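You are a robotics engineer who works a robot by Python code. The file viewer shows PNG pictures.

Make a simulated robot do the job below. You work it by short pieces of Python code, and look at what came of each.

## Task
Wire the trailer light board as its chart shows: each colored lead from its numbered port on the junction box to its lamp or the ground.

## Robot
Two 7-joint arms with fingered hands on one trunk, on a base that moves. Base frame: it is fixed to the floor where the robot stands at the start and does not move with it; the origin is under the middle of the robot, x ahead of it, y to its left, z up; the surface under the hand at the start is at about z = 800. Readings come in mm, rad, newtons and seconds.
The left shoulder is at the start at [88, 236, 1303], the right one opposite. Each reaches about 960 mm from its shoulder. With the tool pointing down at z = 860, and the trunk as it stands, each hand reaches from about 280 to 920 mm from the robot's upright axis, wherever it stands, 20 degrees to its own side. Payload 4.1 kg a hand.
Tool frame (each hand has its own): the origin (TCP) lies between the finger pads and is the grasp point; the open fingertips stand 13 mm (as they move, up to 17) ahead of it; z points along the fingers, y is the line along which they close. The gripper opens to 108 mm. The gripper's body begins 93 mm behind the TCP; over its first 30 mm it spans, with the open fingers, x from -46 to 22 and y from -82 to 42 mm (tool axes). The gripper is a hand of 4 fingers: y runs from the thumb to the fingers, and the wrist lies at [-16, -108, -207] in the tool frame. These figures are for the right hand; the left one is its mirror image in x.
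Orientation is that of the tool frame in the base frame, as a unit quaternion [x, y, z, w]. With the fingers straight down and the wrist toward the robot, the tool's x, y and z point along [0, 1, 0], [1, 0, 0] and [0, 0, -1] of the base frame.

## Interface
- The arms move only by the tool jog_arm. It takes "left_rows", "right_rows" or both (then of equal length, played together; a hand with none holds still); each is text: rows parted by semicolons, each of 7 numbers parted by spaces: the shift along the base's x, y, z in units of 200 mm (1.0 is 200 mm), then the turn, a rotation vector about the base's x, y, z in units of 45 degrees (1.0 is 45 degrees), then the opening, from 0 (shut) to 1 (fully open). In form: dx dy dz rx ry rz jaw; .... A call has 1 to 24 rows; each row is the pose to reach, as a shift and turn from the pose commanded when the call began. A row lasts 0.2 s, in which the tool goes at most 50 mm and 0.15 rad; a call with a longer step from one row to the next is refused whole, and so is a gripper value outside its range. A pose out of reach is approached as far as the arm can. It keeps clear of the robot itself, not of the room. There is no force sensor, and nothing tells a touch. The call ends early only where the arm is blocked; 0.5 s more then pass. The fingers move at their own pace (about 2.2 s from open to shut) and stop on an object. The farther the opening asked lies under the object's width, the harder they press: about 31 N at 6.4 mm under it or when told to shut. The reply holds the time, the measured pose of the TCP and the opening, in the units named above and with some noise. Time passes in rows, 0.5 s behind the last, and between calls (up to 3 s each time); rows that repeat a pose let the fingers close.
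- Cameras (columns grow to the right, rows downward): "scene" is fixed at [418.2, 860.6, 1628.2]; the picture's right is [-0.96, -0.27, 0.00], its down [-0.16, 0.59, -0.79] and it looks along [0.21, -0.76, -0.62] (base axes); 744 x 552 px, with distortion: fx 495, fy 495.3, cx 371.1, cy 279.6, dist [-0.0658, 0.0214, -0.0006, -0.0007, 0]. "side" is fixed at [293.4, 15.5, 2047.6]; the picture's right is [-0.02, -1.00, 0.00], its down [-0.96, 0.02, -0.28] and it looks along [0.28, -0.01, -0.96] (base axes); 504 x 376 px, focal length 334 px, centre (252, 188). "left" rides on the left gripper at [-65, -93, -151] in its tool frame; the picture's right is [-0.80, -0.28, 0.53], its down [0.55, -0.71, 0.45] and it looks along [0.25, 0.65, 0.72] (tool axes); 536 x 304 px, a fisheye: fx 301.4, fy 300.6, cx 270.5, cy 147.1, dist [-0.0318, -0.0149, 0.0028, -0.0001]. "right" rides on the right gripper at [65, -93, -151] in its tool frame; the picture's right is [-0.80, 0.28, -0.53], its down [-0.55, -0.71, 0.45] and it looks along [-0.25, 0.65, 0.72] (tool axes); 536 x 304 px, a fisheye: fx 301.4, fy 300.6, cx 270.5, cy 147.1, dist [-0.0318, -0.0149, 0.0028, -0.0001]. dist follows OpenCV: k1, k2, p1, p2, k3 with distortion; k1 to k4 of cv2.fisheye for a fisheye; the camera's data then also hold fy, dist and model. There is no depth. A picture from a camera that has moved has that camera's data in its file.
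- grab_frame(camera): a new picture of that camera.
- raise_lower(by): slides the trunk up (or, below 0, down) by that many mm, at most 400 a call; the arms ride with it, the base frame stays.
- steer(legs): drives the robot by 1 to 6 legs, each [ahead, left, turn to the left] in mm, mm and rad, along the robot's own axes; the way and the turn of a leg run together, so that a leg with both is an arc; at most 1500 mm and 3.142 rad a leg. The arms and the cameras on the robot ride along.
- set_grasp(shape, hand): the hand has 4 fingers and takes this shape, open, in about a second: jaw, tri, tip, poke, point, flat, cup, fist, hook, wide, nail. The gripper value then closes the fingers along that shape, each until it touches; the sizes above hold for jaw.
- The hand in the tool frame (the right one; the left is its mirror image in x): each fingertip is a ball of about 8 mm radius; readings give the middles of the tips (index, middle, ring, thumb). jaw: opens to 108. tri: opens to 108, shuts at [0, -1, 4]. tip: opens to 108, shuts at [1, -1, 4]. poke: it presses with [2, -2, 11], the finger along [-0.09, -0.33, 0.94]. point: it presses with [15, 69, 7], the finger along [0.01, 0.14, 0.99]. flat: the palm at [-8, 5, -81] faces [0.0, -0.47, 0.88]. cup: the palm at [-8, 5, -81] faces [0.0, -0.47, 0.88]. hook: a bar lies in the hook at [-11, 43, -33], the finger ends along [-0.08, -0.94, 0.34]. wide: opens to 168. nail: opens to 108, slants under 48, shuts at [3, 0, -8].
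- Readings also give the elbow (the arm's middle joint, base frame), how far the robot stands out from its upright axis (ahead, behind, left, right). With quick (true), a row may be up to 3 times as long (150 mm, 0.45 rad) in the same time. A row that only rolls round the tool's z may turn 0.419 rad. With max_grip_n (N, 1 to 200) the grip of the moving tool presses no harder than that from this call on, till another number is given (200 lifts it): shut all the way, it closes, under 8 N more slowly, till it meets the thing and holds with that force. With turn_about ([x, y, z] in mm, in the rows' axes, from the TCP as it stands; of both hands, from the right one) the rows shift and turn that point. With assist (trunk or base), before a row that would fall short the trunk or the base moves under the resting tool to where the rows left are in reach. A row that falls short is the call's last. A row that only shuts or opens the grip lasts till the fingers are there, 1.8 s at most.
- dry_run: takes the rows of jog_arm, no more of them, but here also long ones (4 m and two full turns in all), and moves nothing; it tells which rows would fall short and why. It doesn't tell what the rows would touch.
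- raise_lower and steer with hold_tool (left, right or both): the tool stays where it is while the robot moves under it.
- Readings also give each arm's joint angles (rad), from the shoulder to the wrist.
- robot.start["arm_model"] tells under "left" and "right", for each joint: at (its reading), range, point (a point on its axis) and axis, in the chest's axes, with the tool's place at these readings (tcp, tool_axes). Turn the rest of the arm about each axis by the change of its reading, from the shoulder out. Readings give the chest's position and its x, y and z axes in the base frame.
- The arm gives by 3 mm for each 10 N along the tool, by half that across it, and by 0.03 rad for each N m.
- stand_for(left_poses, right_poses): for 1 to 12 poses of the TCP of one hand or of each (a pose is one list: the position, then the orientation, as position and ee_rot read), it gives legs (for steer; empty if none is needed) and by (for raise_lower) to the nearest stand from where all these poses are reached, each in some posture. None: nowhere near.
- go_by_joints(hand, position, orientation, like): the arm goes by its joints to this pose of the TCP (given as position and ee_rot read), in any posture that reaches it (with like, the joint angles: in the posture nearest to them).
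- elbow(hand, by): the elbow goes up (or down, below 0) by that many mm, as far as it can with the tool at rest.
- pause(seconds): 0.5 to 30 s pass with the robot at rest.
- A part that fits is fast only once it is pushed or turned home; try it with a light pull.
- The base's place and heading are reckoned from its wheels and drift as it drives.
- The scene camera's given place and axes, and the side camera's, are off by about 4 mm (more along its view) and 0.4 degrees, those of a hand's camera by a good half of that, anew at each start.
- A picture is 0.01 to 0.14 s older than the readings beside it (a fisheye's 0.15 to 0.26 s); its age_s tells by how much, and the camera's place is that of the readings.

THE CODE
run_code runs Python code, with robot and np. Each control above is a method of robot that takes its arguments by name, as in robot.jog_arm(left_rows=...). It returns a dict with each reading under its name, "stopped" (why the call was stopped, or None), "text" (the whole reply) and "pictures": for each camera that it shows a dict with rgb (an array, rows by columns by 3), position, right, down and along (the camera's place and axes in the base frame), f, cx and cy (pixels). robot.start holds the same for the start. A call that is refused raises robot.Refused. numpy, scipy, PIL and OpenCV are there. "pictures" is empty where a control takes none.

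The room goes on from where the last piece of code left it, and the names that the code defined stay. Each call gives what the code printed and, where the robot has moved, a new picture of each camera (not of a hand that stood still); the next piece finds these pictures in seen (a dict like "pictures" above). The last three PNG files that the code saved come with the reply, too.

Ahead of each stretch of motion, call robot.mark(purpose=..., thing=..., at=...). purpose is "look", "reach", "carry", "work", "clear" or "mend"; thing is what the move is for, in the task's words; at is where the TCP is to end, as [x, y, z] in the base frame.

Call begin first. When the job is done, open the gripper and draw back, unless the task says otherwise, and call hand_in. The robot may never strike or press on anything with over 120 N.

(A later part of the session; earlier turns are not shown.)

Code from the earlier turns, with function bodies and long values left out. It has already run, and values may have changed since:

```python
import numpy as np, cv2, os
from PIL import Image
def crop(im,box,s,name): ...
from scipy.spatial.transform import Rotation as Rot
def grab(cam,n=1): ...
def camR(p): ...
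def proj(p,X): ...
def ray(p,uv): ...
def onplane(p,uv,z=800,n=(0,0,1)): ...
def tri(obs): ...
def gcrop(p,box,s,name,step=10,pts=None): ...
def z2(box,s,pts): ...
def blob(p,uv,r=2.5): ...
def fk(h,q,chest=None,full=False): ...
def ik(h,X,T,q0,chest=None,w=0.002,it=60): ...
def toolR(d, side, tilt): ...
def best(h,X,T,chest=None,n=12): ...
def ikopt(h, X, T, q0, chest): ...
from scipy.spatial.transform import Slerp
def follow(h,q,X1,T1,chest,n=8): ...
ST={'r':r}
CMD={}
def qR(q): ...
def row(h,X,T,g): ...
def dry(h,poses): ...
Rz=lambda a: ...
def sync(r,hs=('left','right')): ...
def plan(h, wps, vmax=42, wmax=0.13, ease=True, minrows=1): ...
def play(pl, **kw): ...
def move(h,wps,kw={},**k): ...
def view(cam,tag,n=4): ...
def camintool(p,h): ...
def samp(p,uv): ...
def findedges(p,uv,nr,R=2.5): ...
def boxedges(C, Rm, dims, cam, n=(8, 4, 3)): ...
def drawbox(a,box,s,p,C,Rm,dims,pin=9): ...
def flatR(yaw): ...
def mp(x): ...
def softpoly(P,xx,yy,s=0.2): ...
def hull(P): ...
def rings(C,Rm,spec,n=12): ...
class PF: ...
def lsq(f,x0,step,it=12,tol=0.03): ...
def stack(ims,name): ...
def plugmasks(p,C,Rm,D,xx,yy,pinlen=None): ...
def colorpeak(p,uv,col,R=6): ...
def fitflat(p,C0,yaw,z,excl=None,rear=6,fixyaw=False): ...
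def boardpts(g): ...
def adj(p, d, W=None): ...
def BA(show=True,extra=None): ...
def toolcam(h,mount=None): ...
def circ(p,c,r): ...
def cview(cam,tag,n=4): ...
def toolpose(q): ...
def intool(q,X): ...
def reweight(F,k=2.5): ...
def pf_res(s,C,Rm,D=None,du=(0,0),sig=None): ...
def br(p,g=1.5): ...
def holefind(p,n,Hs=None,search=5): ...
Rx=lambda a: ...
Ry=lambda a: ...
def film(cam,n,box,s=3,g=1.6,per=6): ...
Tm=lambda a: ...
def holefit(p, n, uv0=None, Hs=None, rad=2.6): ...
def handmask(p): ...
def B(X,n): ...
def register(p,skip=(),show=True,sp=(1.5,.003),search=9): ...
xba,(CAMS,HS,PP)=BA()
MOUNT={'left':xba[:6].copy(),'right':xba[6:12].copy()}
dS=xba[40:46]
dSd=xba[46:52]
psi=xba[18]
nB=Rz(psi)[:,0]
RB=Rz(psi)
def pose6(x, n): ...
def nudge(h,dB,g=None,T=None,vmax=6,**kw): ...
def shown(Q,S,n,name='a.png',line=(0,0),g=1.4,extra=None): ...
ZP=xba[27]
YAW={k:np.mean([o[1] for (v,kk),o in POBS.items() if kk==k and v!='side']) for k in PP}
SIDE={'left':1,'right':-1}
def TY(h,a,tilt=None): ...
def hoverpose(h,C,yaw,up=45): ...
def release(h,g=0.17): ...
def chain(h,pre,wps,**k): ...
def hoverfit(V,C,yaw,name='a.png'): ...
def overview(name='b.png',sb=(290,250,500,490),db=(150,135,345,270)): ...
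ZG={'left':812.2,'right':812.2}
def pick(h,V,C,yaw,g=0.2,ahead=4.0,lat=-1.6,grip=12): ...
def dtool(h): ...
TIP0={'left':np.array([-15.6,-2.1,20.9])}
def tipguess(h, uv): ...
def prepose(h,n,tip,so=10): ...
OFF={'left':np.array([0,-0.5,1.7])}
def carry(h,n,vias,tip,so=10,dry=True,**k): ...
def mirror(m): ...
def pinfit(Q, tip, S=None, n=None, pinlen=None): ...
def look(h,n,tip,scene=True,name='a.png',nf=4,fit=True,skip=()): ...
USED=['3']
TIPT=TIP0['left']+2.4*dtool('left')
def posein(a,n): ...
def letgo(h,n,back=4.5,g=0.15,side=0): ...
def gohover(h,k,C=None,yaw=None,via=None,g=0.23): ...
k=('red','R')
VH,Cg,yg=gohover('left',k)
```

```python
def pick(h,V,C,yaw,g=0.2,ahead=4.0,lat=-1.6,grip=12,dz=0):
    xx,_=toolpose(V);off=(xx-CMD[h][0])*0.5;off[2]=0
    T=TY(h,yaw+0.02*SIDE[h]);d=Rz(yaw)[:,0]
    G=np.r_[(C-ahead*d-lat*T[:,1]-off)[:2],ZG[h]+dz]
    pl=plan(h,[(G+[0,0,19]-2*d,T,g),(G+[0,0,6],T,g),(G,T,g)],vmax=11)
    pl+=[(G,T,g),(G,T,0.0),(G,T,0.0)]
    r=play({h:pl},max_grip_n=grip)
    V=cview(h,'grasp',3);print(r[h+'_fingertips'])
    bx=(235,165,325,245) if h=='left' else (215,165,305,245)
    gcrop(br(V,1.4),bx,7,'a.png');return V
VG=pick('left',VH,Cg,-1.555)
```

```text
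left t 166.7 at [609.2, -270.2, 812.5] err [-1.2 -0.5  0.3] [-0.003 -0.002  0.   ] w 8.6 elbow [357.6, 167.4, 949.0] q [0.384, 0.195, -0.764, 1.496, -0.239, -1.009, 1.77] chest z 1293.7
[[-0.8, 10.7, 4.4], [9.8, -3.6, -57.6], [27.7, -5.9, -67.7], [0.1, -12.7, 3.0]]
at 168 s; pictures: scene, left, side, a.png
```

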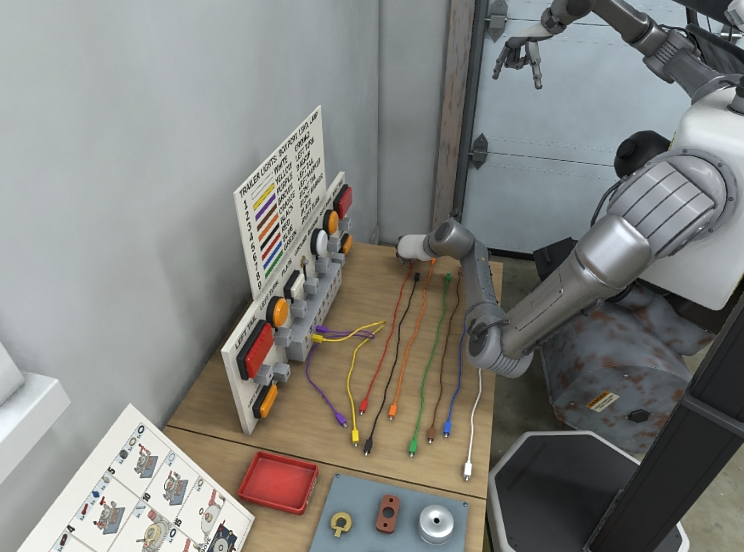

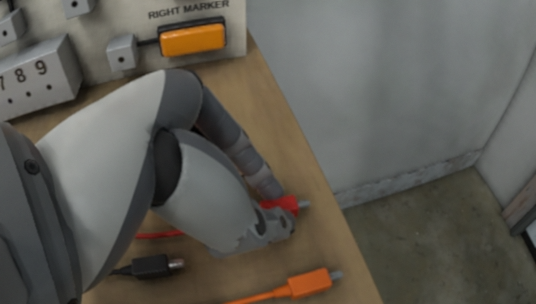

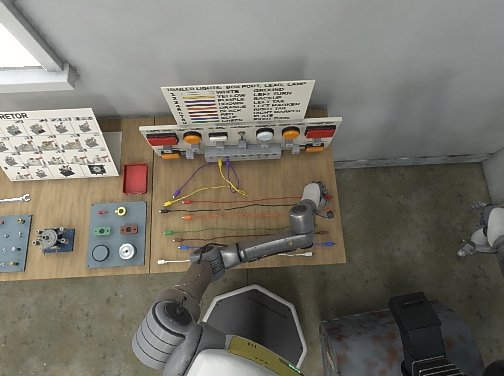

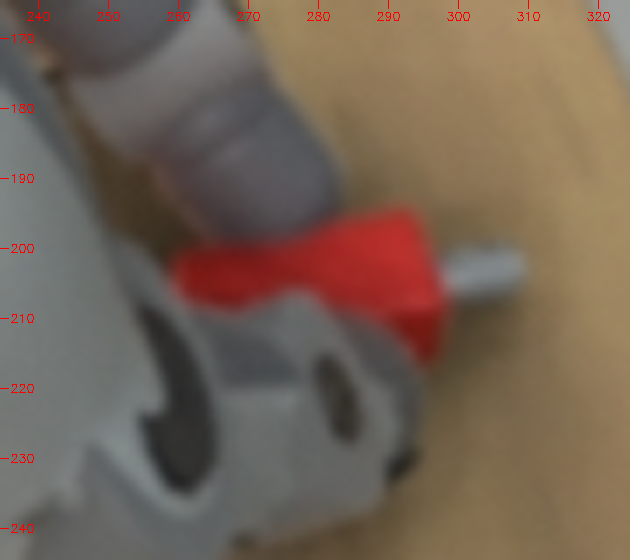

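```python
YC_={'left':0.035,'right':-0.035}
def prepose(h,n,tip,so=10):
    T=TY(h,psi+YC_[h]);return HS[n]-so*nB-T@tip-RB@OFF[h],T
def tipfrom(h,uv,ref=None):
    # point on the pixel's ray nearest to the usual pin line (usual line: through ref along the plug)
    tc=toolcam(h,MOUNT[h]);o=tc['position'];v=ray(tc,uv);d=dtool(h);ref=TIP0[h] if ref is None else ref
    A=np.c_[v,-d];s=np.linalg.lstsq(A,ref-o,rcond=None)[0];return o+v*s[0]
TIP0['left']=tipfrom('left',(306.8,203.7))
TIPT=tipfrom('left',(309.7,202.5));print(TIP0,TIPT)
OFF['left']=np.array([0.5,-1.0,1.8])
def carry2(h,col,n,vias,tip,so=8,**k):
    robot.mark(purpose="carry",thing=f"{col} lead's plug to {LABEL[n]}",at=[float(v) for v in prepose(h,n,tip,-10)[0]])
    r=carry(h,n,vias,tip,so,**k)
    if r: return look(h,n,tip,fit=False)
LABEL={str(i):f'port {i}' for i in range(1,10)}|dict(LTAIL='the left tail lamp',LMARK='the left marker lamp',LTURN='the left turn lamp',PLATE='the plate lamp',GND='the ground',BACK='the backup lamp',RTURN='the right turn lamp',RMARK='the right marker lamp',RTAIL='the right tail lamp')
Q,_,eb=carry2('left','red','7',[((590,-215,870),-1.25),((600,-110,885),-0.65),((660,-30,870),-0.05)],TIPT)
```

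```text
{'left': array([-15.32228757,  -2.34974003,  20.87387924])} [-17.19485001  -2.09098006  22.01002123]
18 every row is in reach
left t 172.3 at [730.9, -15.9, 847.8] err [ 1.2 -1.6  3.5] [0.004 0.004 0.003] w 8.8 elbow [360.2, 97.1, 966.4] q [0.49, 0.017, -0.272, 1.208, -0.679, -1.857, 2.583] chest z 1294.0
holes ['1', '4', '5', '6', '7', '8', '9', 'LMARK', 'PLATE', 'GND'] d [ 0.  -0.4  0.5] hand-cmd [ 0.3 -3.5  3.4] [2. 1. 1.] rigid tip [-8.21 -2.41  1.58]
at 174 s; pictures: scene, left, side, a.png
```

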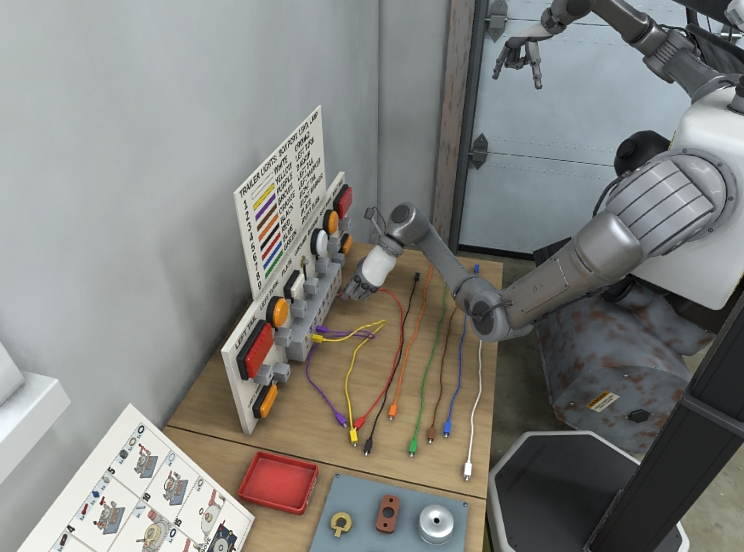

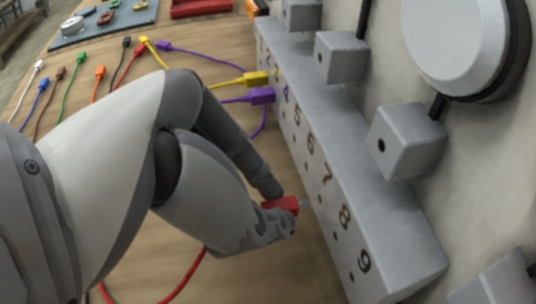

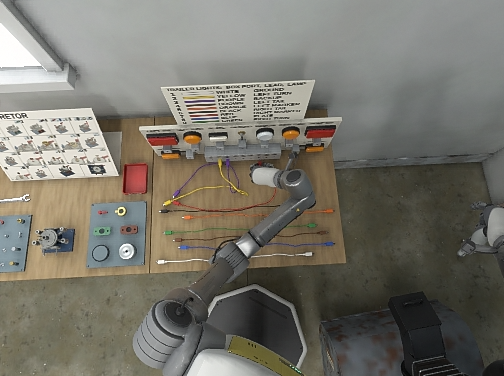

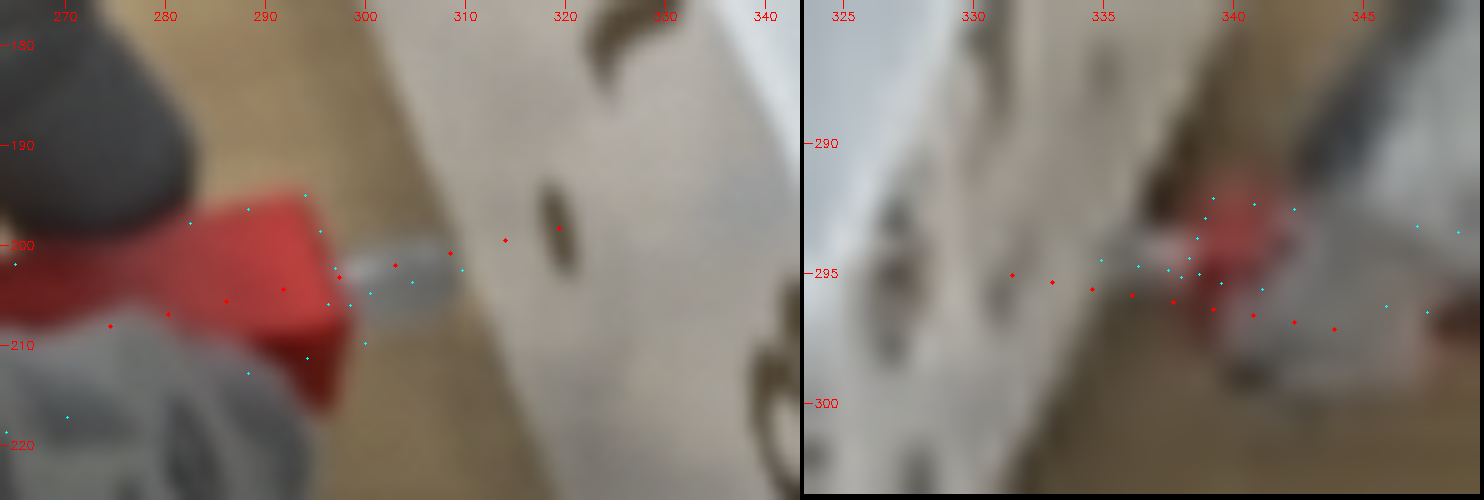

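```python
def along_los(h,tip,s):
    tc=toolcam(h,MOUNT[h]);v=tc['position']-tip;return tip+s*v/np.linalg.norm(v)
TIPT=along_los('left',TIPT,0.8)
r=nudge('left',[5.3,2.7,-2.3],vmax=4)
Q,_,eb=look('left','7',TIPT,fit=False)
```

```text
left t 177.5 at [736.0, -12.5, 844.0] err [ 1.1 -1.1  2. ] [ 0.005 -0.001  0.001] w 9.2 elbow [362.6, 99.6, 967.1] q [0.489, 0.026, -0.267, 1.197, -0.674, -1.84, 2.585] chest z 1294.0
holes ['1', '4', '5', '6', '8', '9', 'LMARK', 'PLATE', 'GND'] d [-0.7 -0.   0.7] hand-cmd [-0.  -1.5  2.3] [ 0.  0. -2.] rigid tip [-3.48  1.76 -1.15]
at 180 s; pictures: scene, left, side, a.png
```

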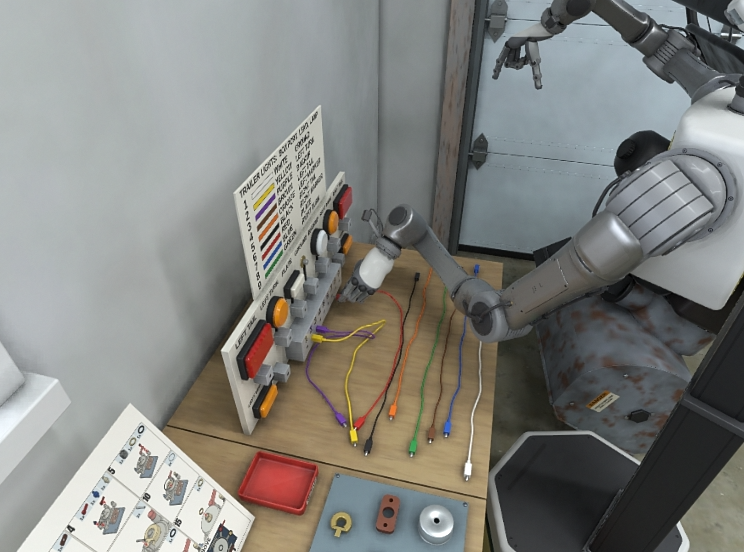

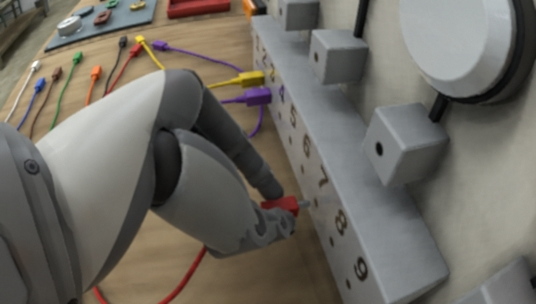

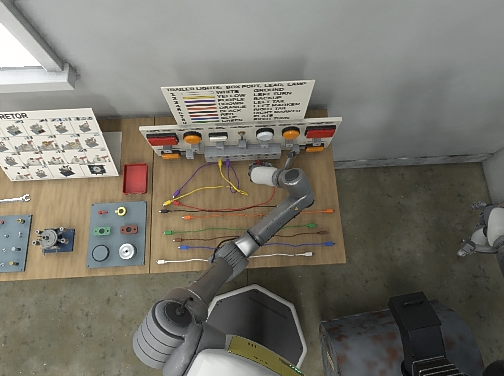

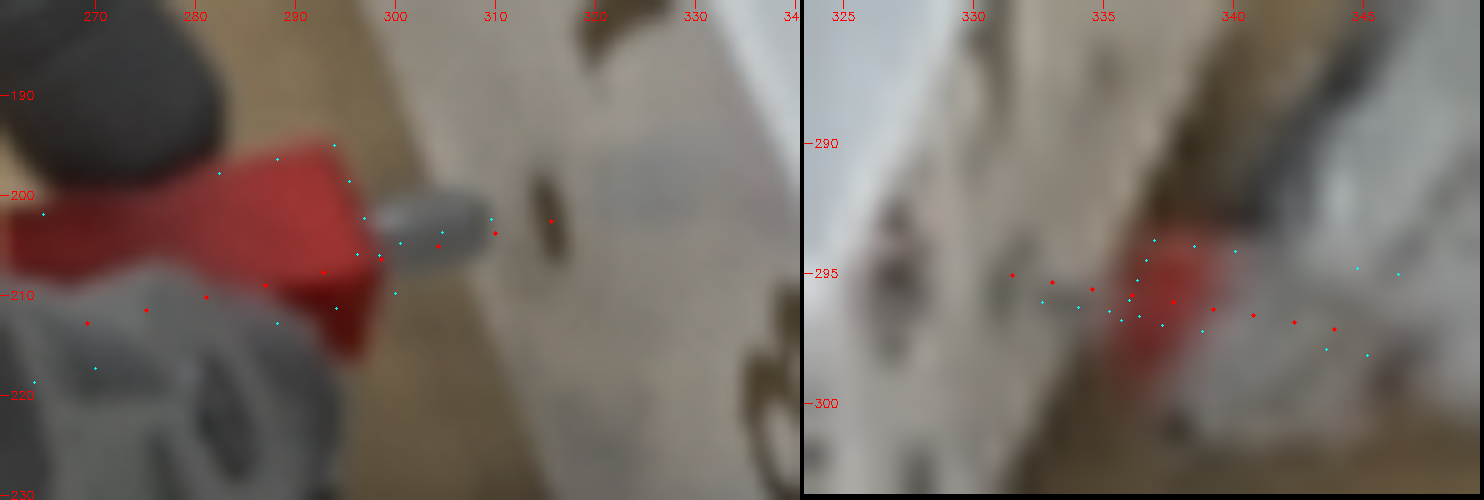

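```python
Q,_,eb=look('left','7',TIPT,fit=False)
Q,_,eb=look('left','7',TIPT,fit=False)
```

```text
holes ['1', '4', '5', '6', '8', '9', 'LMARK', 'PLATE', 'GND'] d [-0.7 -0.1  0.7] hand-cmd [-0.1 -1.5  2.3] [ 0.  0. -2.] rigid tip [-3.51  1.77 -1.18]
holes ['1', '4', '5', '6', '8', '9', 'LMARK', 'PLATE', 'GND'] d [-0.7 -0.1  0.7] hand-cmd [-0.1 -1.5  2.2] [-0.  0. -2.] rigid tip [-3.5   1.79 -1.2 ]
at 186 s; pictures: a.png
```

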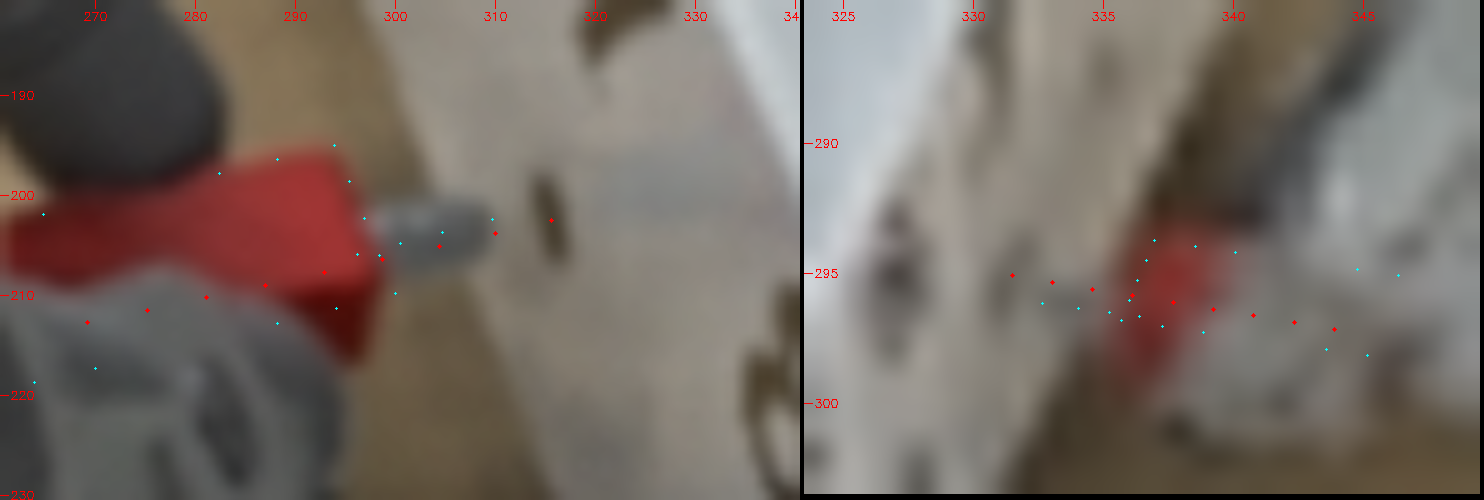

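```python
def insert(h,col,n,tip,eb,tol=0.85,over=5.0,down=2.0,side=-0.6,scene=True):
    robot.mark(purpose="work",thing=f"{col} lead's plug into {LABEL[n]}",at=[float(v) for v in CMD[h][0]+(9.6-eb[0])*nB])
    for it in range(3):
        if np.hypot(eb[1],eb[2])<=tol: break
        fw=max(-1.2-eb[0],0)*(0.75 if eb[0]<-4.5 else 1)
        nudge(h,[fw,-0.85*eb[1],-0.85*eb[2]],vmax=3);Q,_,eb=look(h,n,tip,fit=False,name='b.png',scene=scene)
    else:
        if np.hypot(eb[1],eb[2])>tol: print('not aligned');return Q,eb
    X,T,_=CMD[h];X1=X+RB@[3.5-eb[0],-0.6*eb[1],-0.6*eb[2]];X2=X1+RB@[6.1+over,side*SIDE[h],-down]
    move(h,[(X1,T,0),(X2,T,0)],vmax=3.2)
    Q,_,eb=look(h,n,tip,fit=False,scene=scene);return Q,eb
Q,eb=insert('left','red','7',TIPT,eb+[0,0,0.3])
```

```text
left t 186.8 at [736.0, -12.9, 843.9] err [-1.2  0.   1.2] [0.003 0.004 0.   ] w 8.8 elbow [363.8, 99.0, 973.6] q [0.494, 0.026, -0.265, 1.192, -0.672, -1.838, 2.585] chest z 1294.0
holes ['1', '4', '5', '6', '8', '9', 'LMARK', 'PLATE', 'GND'] d [-1.1 -0.1 -0.1] hand-cmd [-0.4 -0.3  1.7] [ 2.  1. -1.] rigid tip [-1.55  1.47 -0.95]
left t 190.1 at [738.2, -14.5, 846.0] err [ 0.6 -0.4  2.5] [ 0.005 -0.001  0.001] w 7.2 elbow [362.0, 95.6, 972.9] q [0.499, 0.026, -0.265, 1.185, -0.672, -1.838, 2.587] chest z 1294.0
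holes ['1', '4', '5', '6', '8', '9', 'PLATE', 'GND'] d [-1.3 -0.4  0.4] hand-cmd [-0.3 -0.6  1.3] [-0.  1. -1.] rigid tip [-1.06 -0.13 -0.58]
left t 194.5 at [751.8, -13.2, 843.7] err [-1.5  1.   1.8] [0.003 0.001 0.   ] w 8.1 elbow [373.9, 91.4, 976.2] q [0.529, 0.035, -0.251, 1.133, -0.656, -1.81, 2.594] chest z 1294.0
holes ['4', '5', '8', '9', 'PLATE', 'GND'] d [-0.6 -0.9  1.3] hand-cmd [-1.6  0.1  1.8] [ 1.  1. -1.] rigid tip [13.32  0.08 -1.75]
at 197 s; pictures: scene, left, side, b.png, a.png
```

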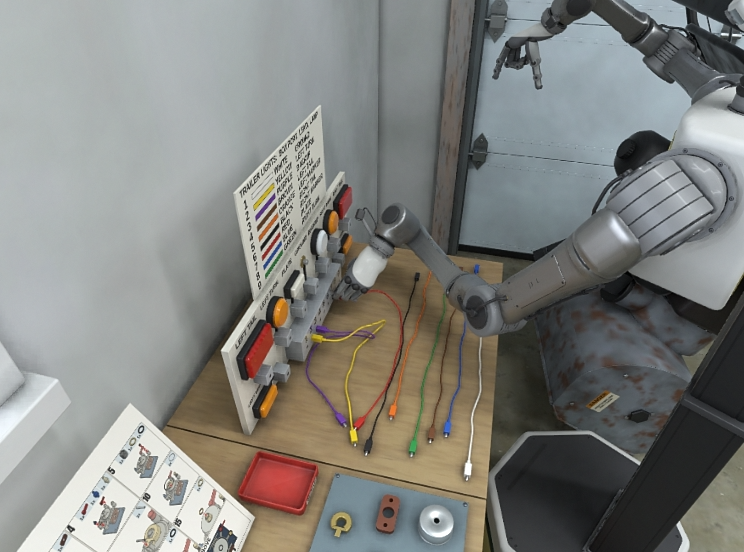

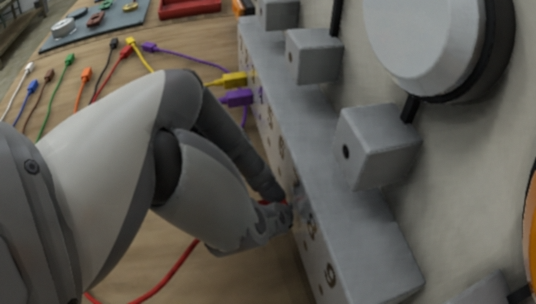

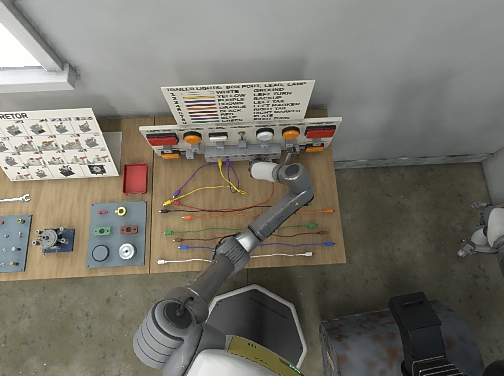

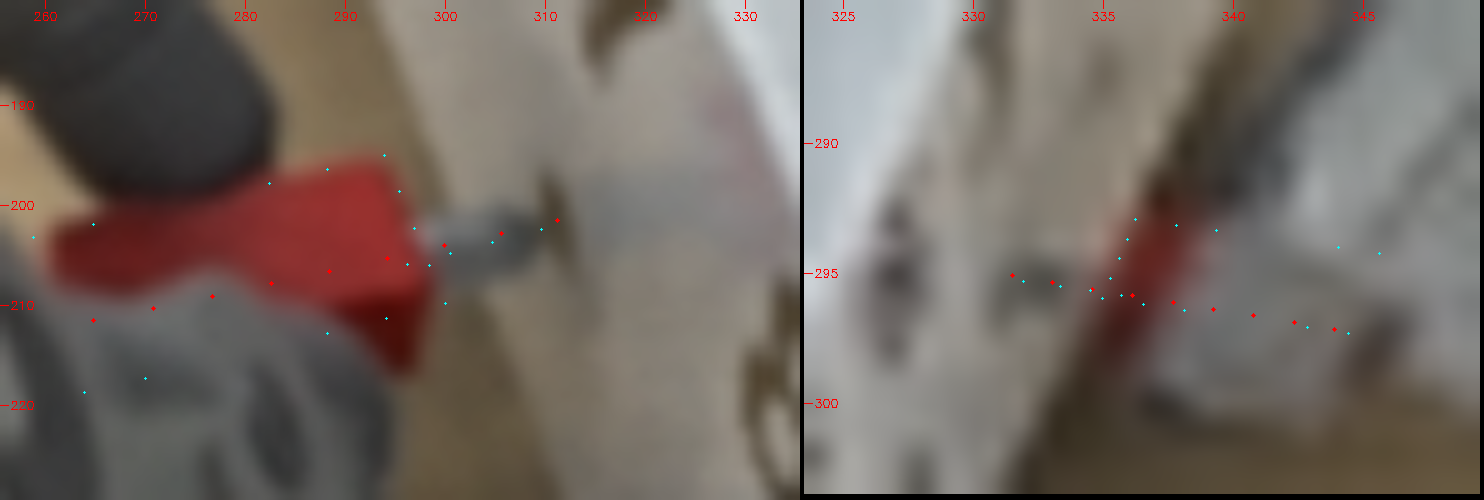

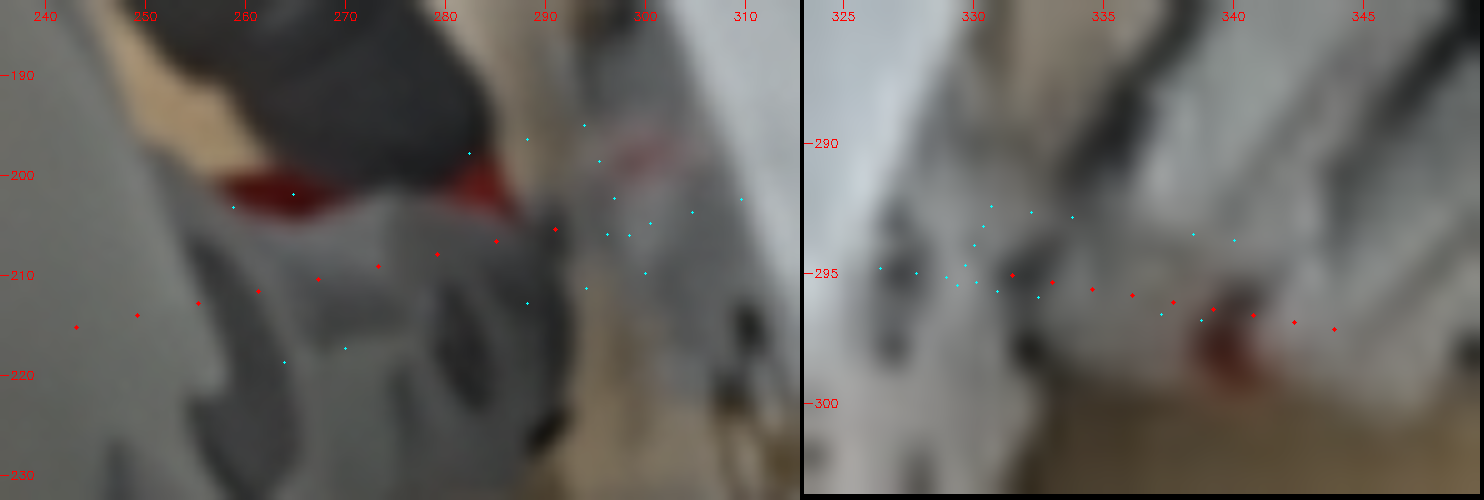

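```python
Q,_,eb=look('left','7',TIPT,fit=False,name=None,nf=8)
S=adj(view('scene','stuck',8),dS)
bx=(170,175,320,265);i1=gcrop(br(Q,2.0),bx,9,None);drawbox(i1,bx,9,Q,HS['7']-12*nB,RB,(24,12,9),0)
bx=(322,278,392,310);i2=gcrop(br(S,1.8),bx,19,None,5);drawbox(i2,bx,19,S,HS['7']-12*nB,RB,(24,12,9),0)
stack([i1,i2],'a.png');print(ST['r']['left_fingertips'])
```

```text
holes ['4', '5', '8', '9', 'PLATE', 'GND'] d [-0.6 -0.7  1.2] hand-cmd [-1.4  0.   1.9] [ 2.  1. -0.] rigid tip [13.43  0.05 -1.66]
[[-2.2, 6.5, 2.4], [8.3, -2.8, -64.5], [26.8, -3.7, -71.1], [-1.1, -10.0, 2.5]]
at 204 s; pictures: a.png
```

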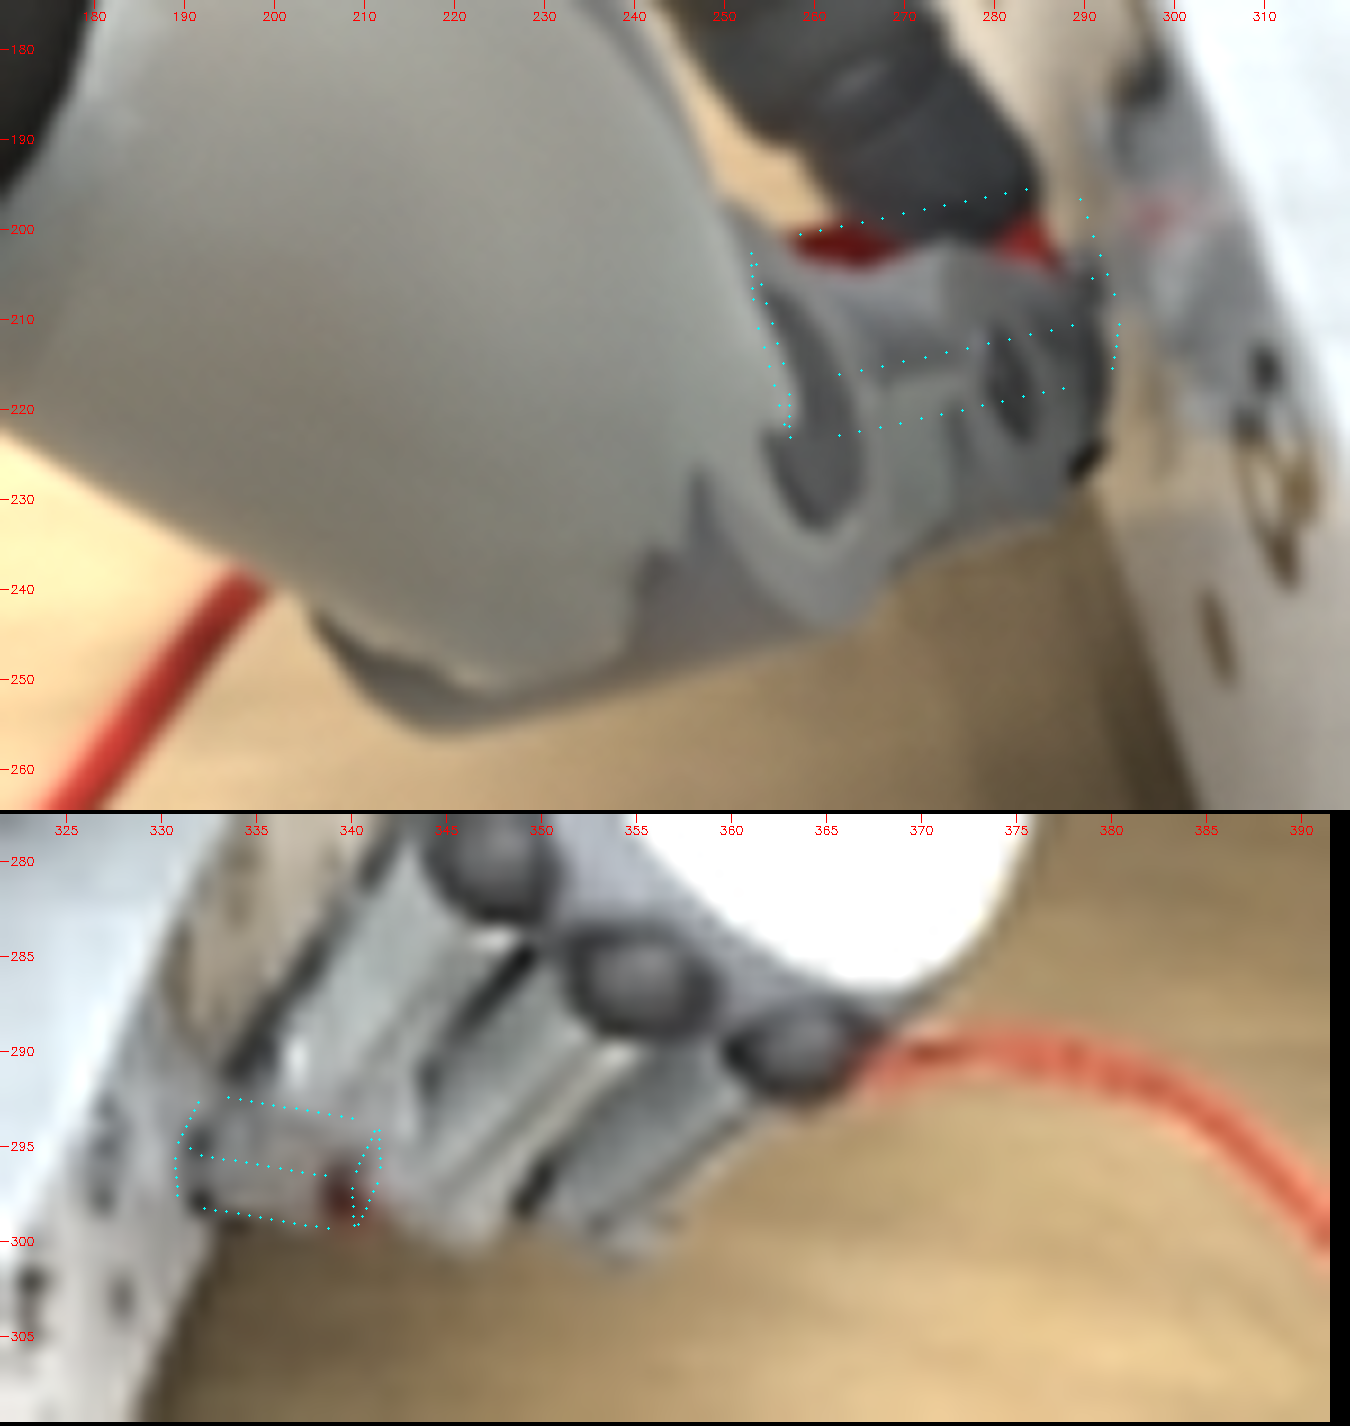

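```python
robot.mark(purpose="mend",thing="red lead's plug in port 7",at=[float(v) for v in CMD['left'][0]-11*nB])
X,T,_=CMD['left'];X1=X+RB@[-1.5,0,0.5];X2=X+RB@[-11,0,0]
r=play({'left':[(X1,T,0.21),(X1,T,0.21),((X1+X2)/2,T,0.21),(X2,T,0.21)]})
Q,_,eb=look('left','7',TIPT,fit=False,name=None,nf=6)
S=adj(view('scene','stuck',6),dS)
bx=(240,175,320,245);i1=gcrop(br(Q,1.7),bx,10,None);drawbox(i1,bx,10,Q,HS['7']-15.5*nB,RB,(24,12,9),3.5)
bx=(322,283,352,310);i2=gcrop(br(S,1.6),bx,24,None,5);drawbox(i2,bx,24,S,HS['7']-15.5*nB,RB,(24,12,9),3.5)
Image.fromarray(np.hstack([i1,np.pad(i2,((0,i1.shape[0]-i2.shape[0]),(0,0),(0,0)))])).save('a.png')
x,T=toolpose(Q);print([B(x+T@np.array(f),'7') for f in r['left_fingertips']],r['left_fingertips'])
```

```text
left t 205.2 at [741.6, -14.0, 843.7] err [-0.7  0.5  1.8] [ 0.001  0.002 -0.   ] w 23.0 elbow [368.1, 96.1, 968.7] q [0.508, 0.026, -0.258, 1.166, -0.67, -1.824, 2.588] chest z 1294.0
holes ['1', '4', '5', '6', '8', '9', 'PLATE', 'GND'] d [-0.9 -1.2  0.7] hand-cmd [-0.2 -0.6  1.6] [ 0.  2. -1.] rigid tip [ 3.63 -0.63 -1.98]
[array([-20.9 ,  20.7 ,   2.43]), array([-61.46,  -4.61,  45.85]), array([-81.15,  -7.88,  42.4 ]), array([-21.64, -18.64,   2.07])] [[-0.4, 19.7, 4.1], [8.7, -4.2, -55.2], [26.9, -6.8, -63.7], [1.5, -19.6, 3.2]]
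at 210 s; pictures: scene, left, side, a.png
```

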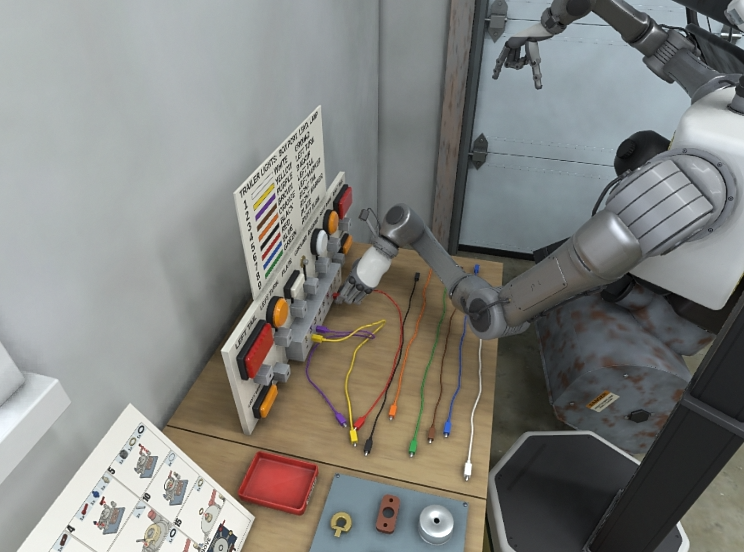

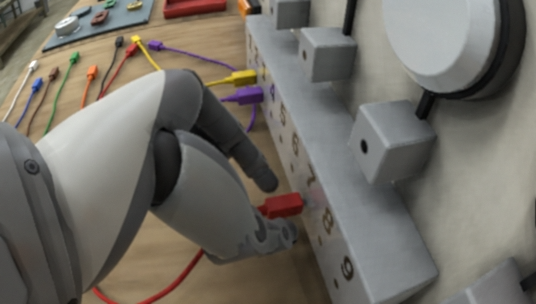

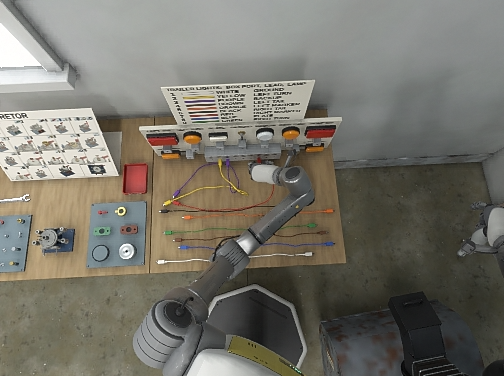

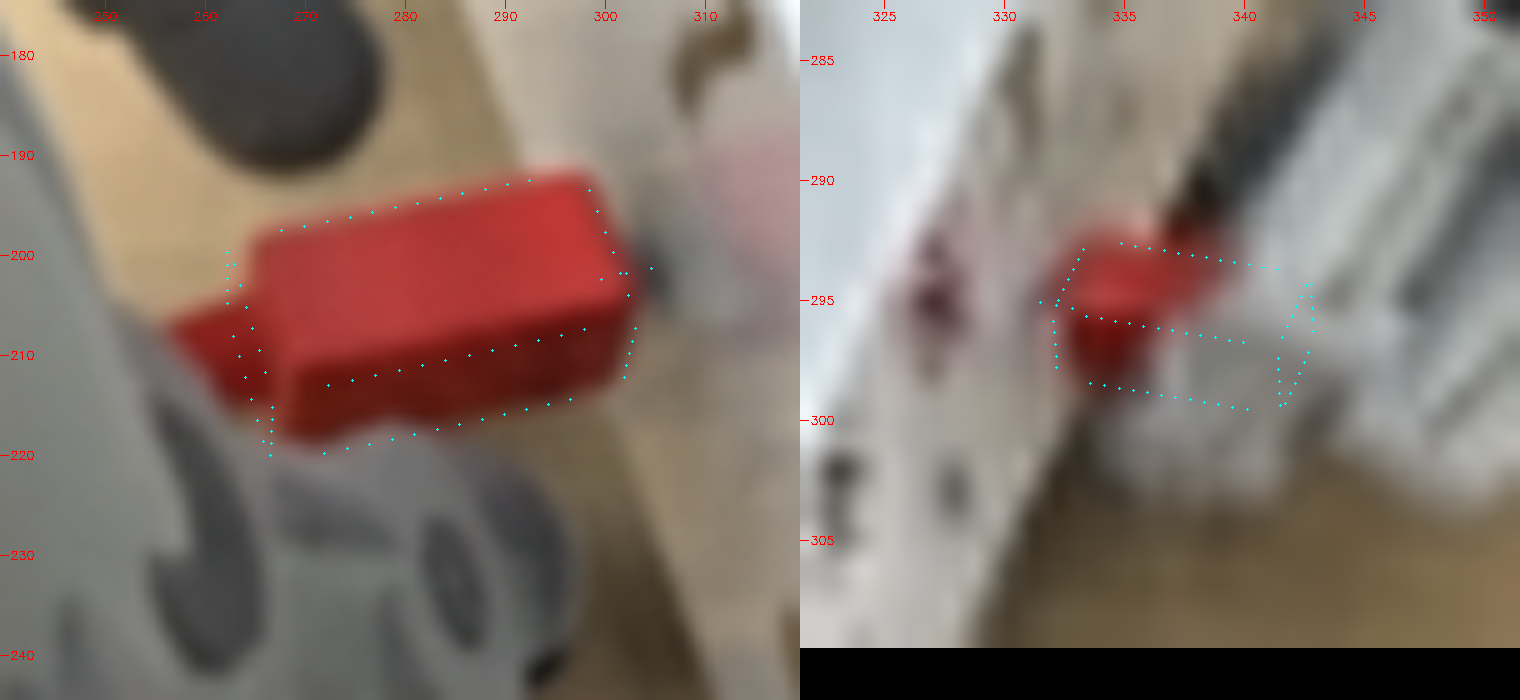

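```python
X,T,_=CMD['left'];X1=X+RB@[1,0,-3.0]
r=play({'left':[(X1,T,0.21),(X1,T,0.0),(X1,T,0.0)]},max_grip_n=18)
print(r['left_fingertips'])
fr,a=film('left',12,(240,165,320,245));Image.fromarray(a).save('a.png')
```

```text
left t 213.6 at [743.4, -14.0, 839.3] err [0.1 0.5 0.4] [0.005 0.004 0.001] w 7.6 elbow [370.8, 93.4, 971.4] q [0.508, 0.024, -0.257, 1.154, -0.668, -1.815, 2.597] chest z 1294.0
[[-1.8, 10.0, 3.6], [9.4, -2.4, -58.2], [27.3, -6.9, -67.2], [0.1, -11.8, 2.8]]
at 217 s; pictures: scene, left, side, a.png
```

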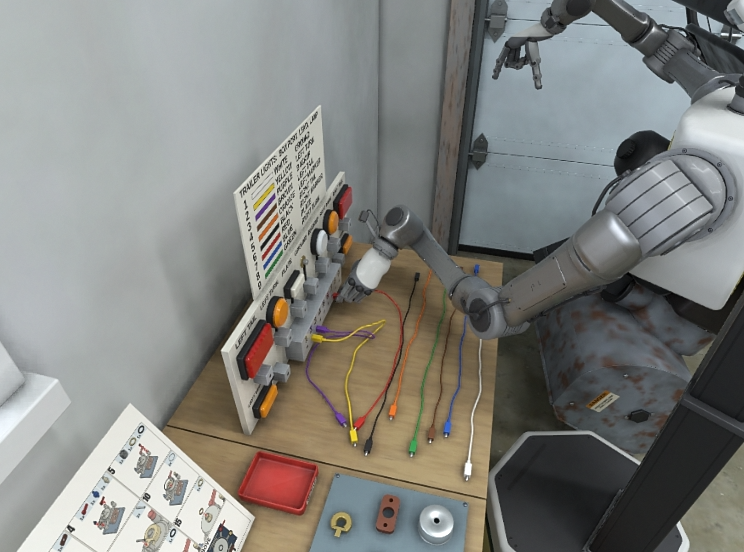

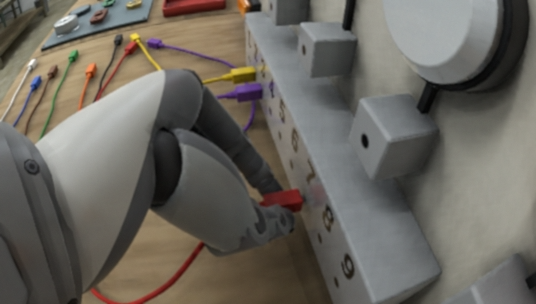

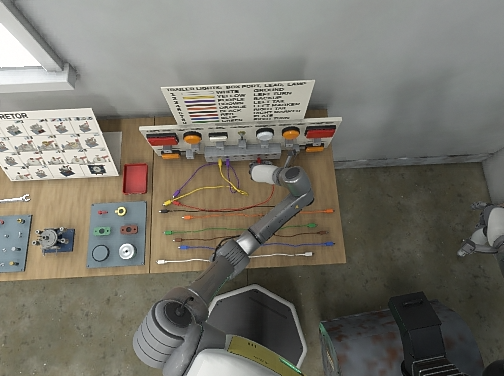

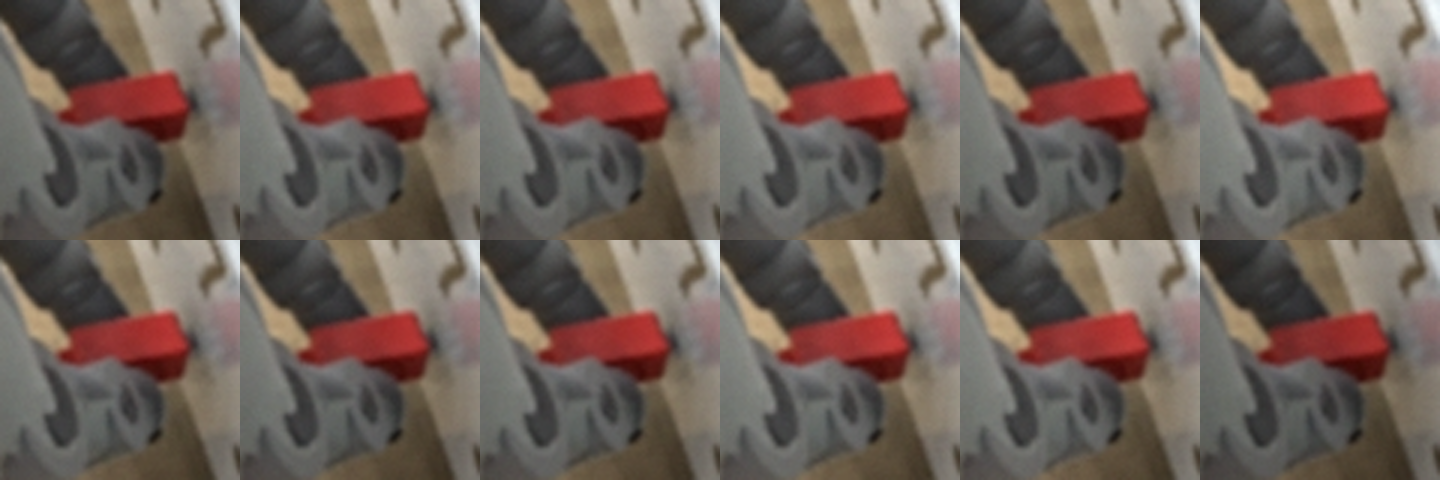

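```python
def seat(h,n,name='a.png',gap=0):
    V=cview(h,'seat'+n,4);Q=register(V,skip=USED+[n],show=False);x,T=toolpose(Q)
    print('holes',list(Q['obs']),'hand-cmd',(RB.T@(x-CMD[h][0])).round(1),'tips',[B(x+T@np.array(f),n).round(1).tolist() for f in np.array(ST['r'][h+'_fingertips'])[[0,3]]])
    c=proj(Q,HS[n]-10*nB)[0].round().astype(int);bx=(c[0]-36,c[1]-24,c[0]+36,c[1]+24);a=gcrop(br(Q,1.6),bx,11,None);drawbox(a,bx,11,Q,HS[n]-(12+gap)*nB,RB,(24,12,9),0)
    Image.fromarray(a).save(name);return Q
robot.mark(purpose="work",thing="red lead's plug into port 7",at=[float(v) for v in CMD['left'][0]+7*nB])
r=nudge('left',[7.5,0,-0.3],vmax=3)
Q=seat('left','7')
```

```text
left t 218.4 at [747.3, -14.4, 840.1] err [-3.5 -0.1  1.5] [0.002 0.005 0.002] w 8.0 elbow [371.5, 91.6, 975.2] q [0.522, 0.028, -0.251, 1.131, -0.661, -1.806, 2.597] chest z 1293.6
holes ['4', '5', '6', '8', '9', 'GND'] hand-cmd [-3.7 -0.7  0.5] tips [[-14.6, 11.0, -0.6], [-15.9, -10.8, -1.2]]
at 220 s; pictures: scene, left, side, a.png
```

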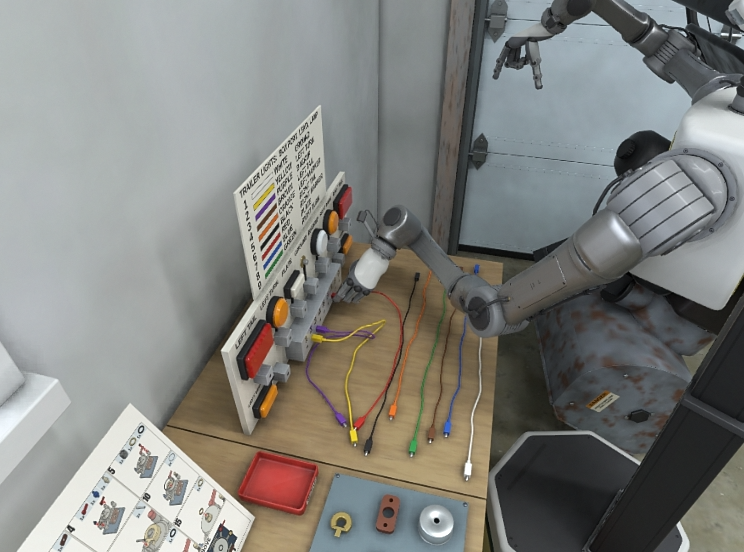

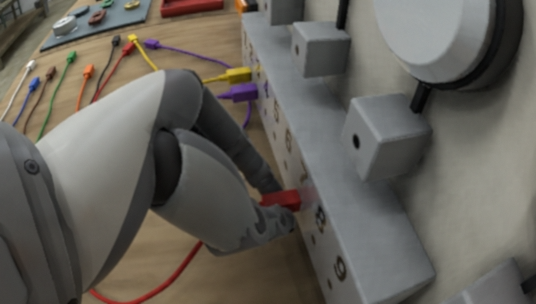

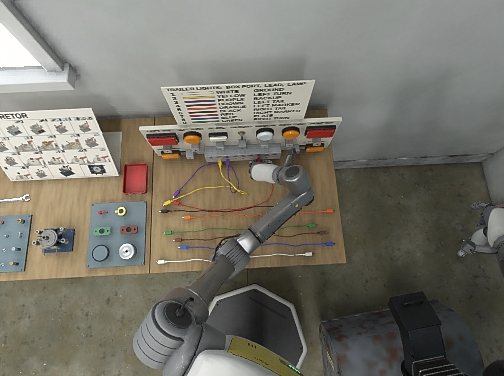

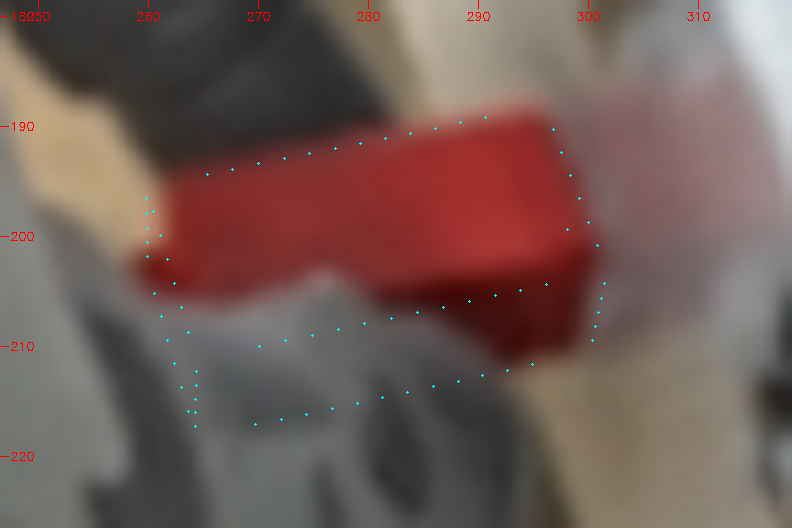

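```python
robot.mark(purpose="clear",thing="red lead's plug in port 7",at=[720,-30,885])
Qa=letgo('left','7',back=5.0,g=0.19)
k=('black','R')
sd=adj(grab('side',3)|{'cam':'side'},dSd);sc=adj(grab('scene',3)|{'cam':'scene'},dS)
Cs,ys,e,F=fitflat(sc,PP[k],YAW[k],ZP);print(Cs,ys,PP[k])
VH,Cg,yg=gohover('left',k,Cs)
```

```text
left t 222.1 at [719.3, -27.7, 884.3] err [ 0.1  1.5 -0.6] [0.003 0.001 0.   ] w 28.1 elbow [361.2, 85.6, 968.4] q [0.506, 0.005, -0.281, 1.295, -0.702, -1.946, 2.524] chest z 1293.2
['1', '4', '5', '6', '8', '9', 'LTURN', 'PLATE', 'GND', 'BACK']
[ 583.04622936 -188.0467707   806.19419222] -1.5359755680794815 [ 583.00901882 -187.64198547  806.19419222]
left t 228.3 at [560.6, -167.0, 853.2] err [ 0.5 -0.1  1.7] [ 0.002 -0.001  0.   ] w 26.1 elbow [327.5, 269.7, 938.9] q [0.183, 0.382, -0.77, 1.929, -0.223, -1.166, 1.724] chest z 1293.7
plug [ 583.6 -189.3  806.2] yaw -1.522 rms 1.3 hand-cmd [ 2.6 -1.4  0.5]
at 229 s; pictures: scene, left, side, c.png, a.png
```

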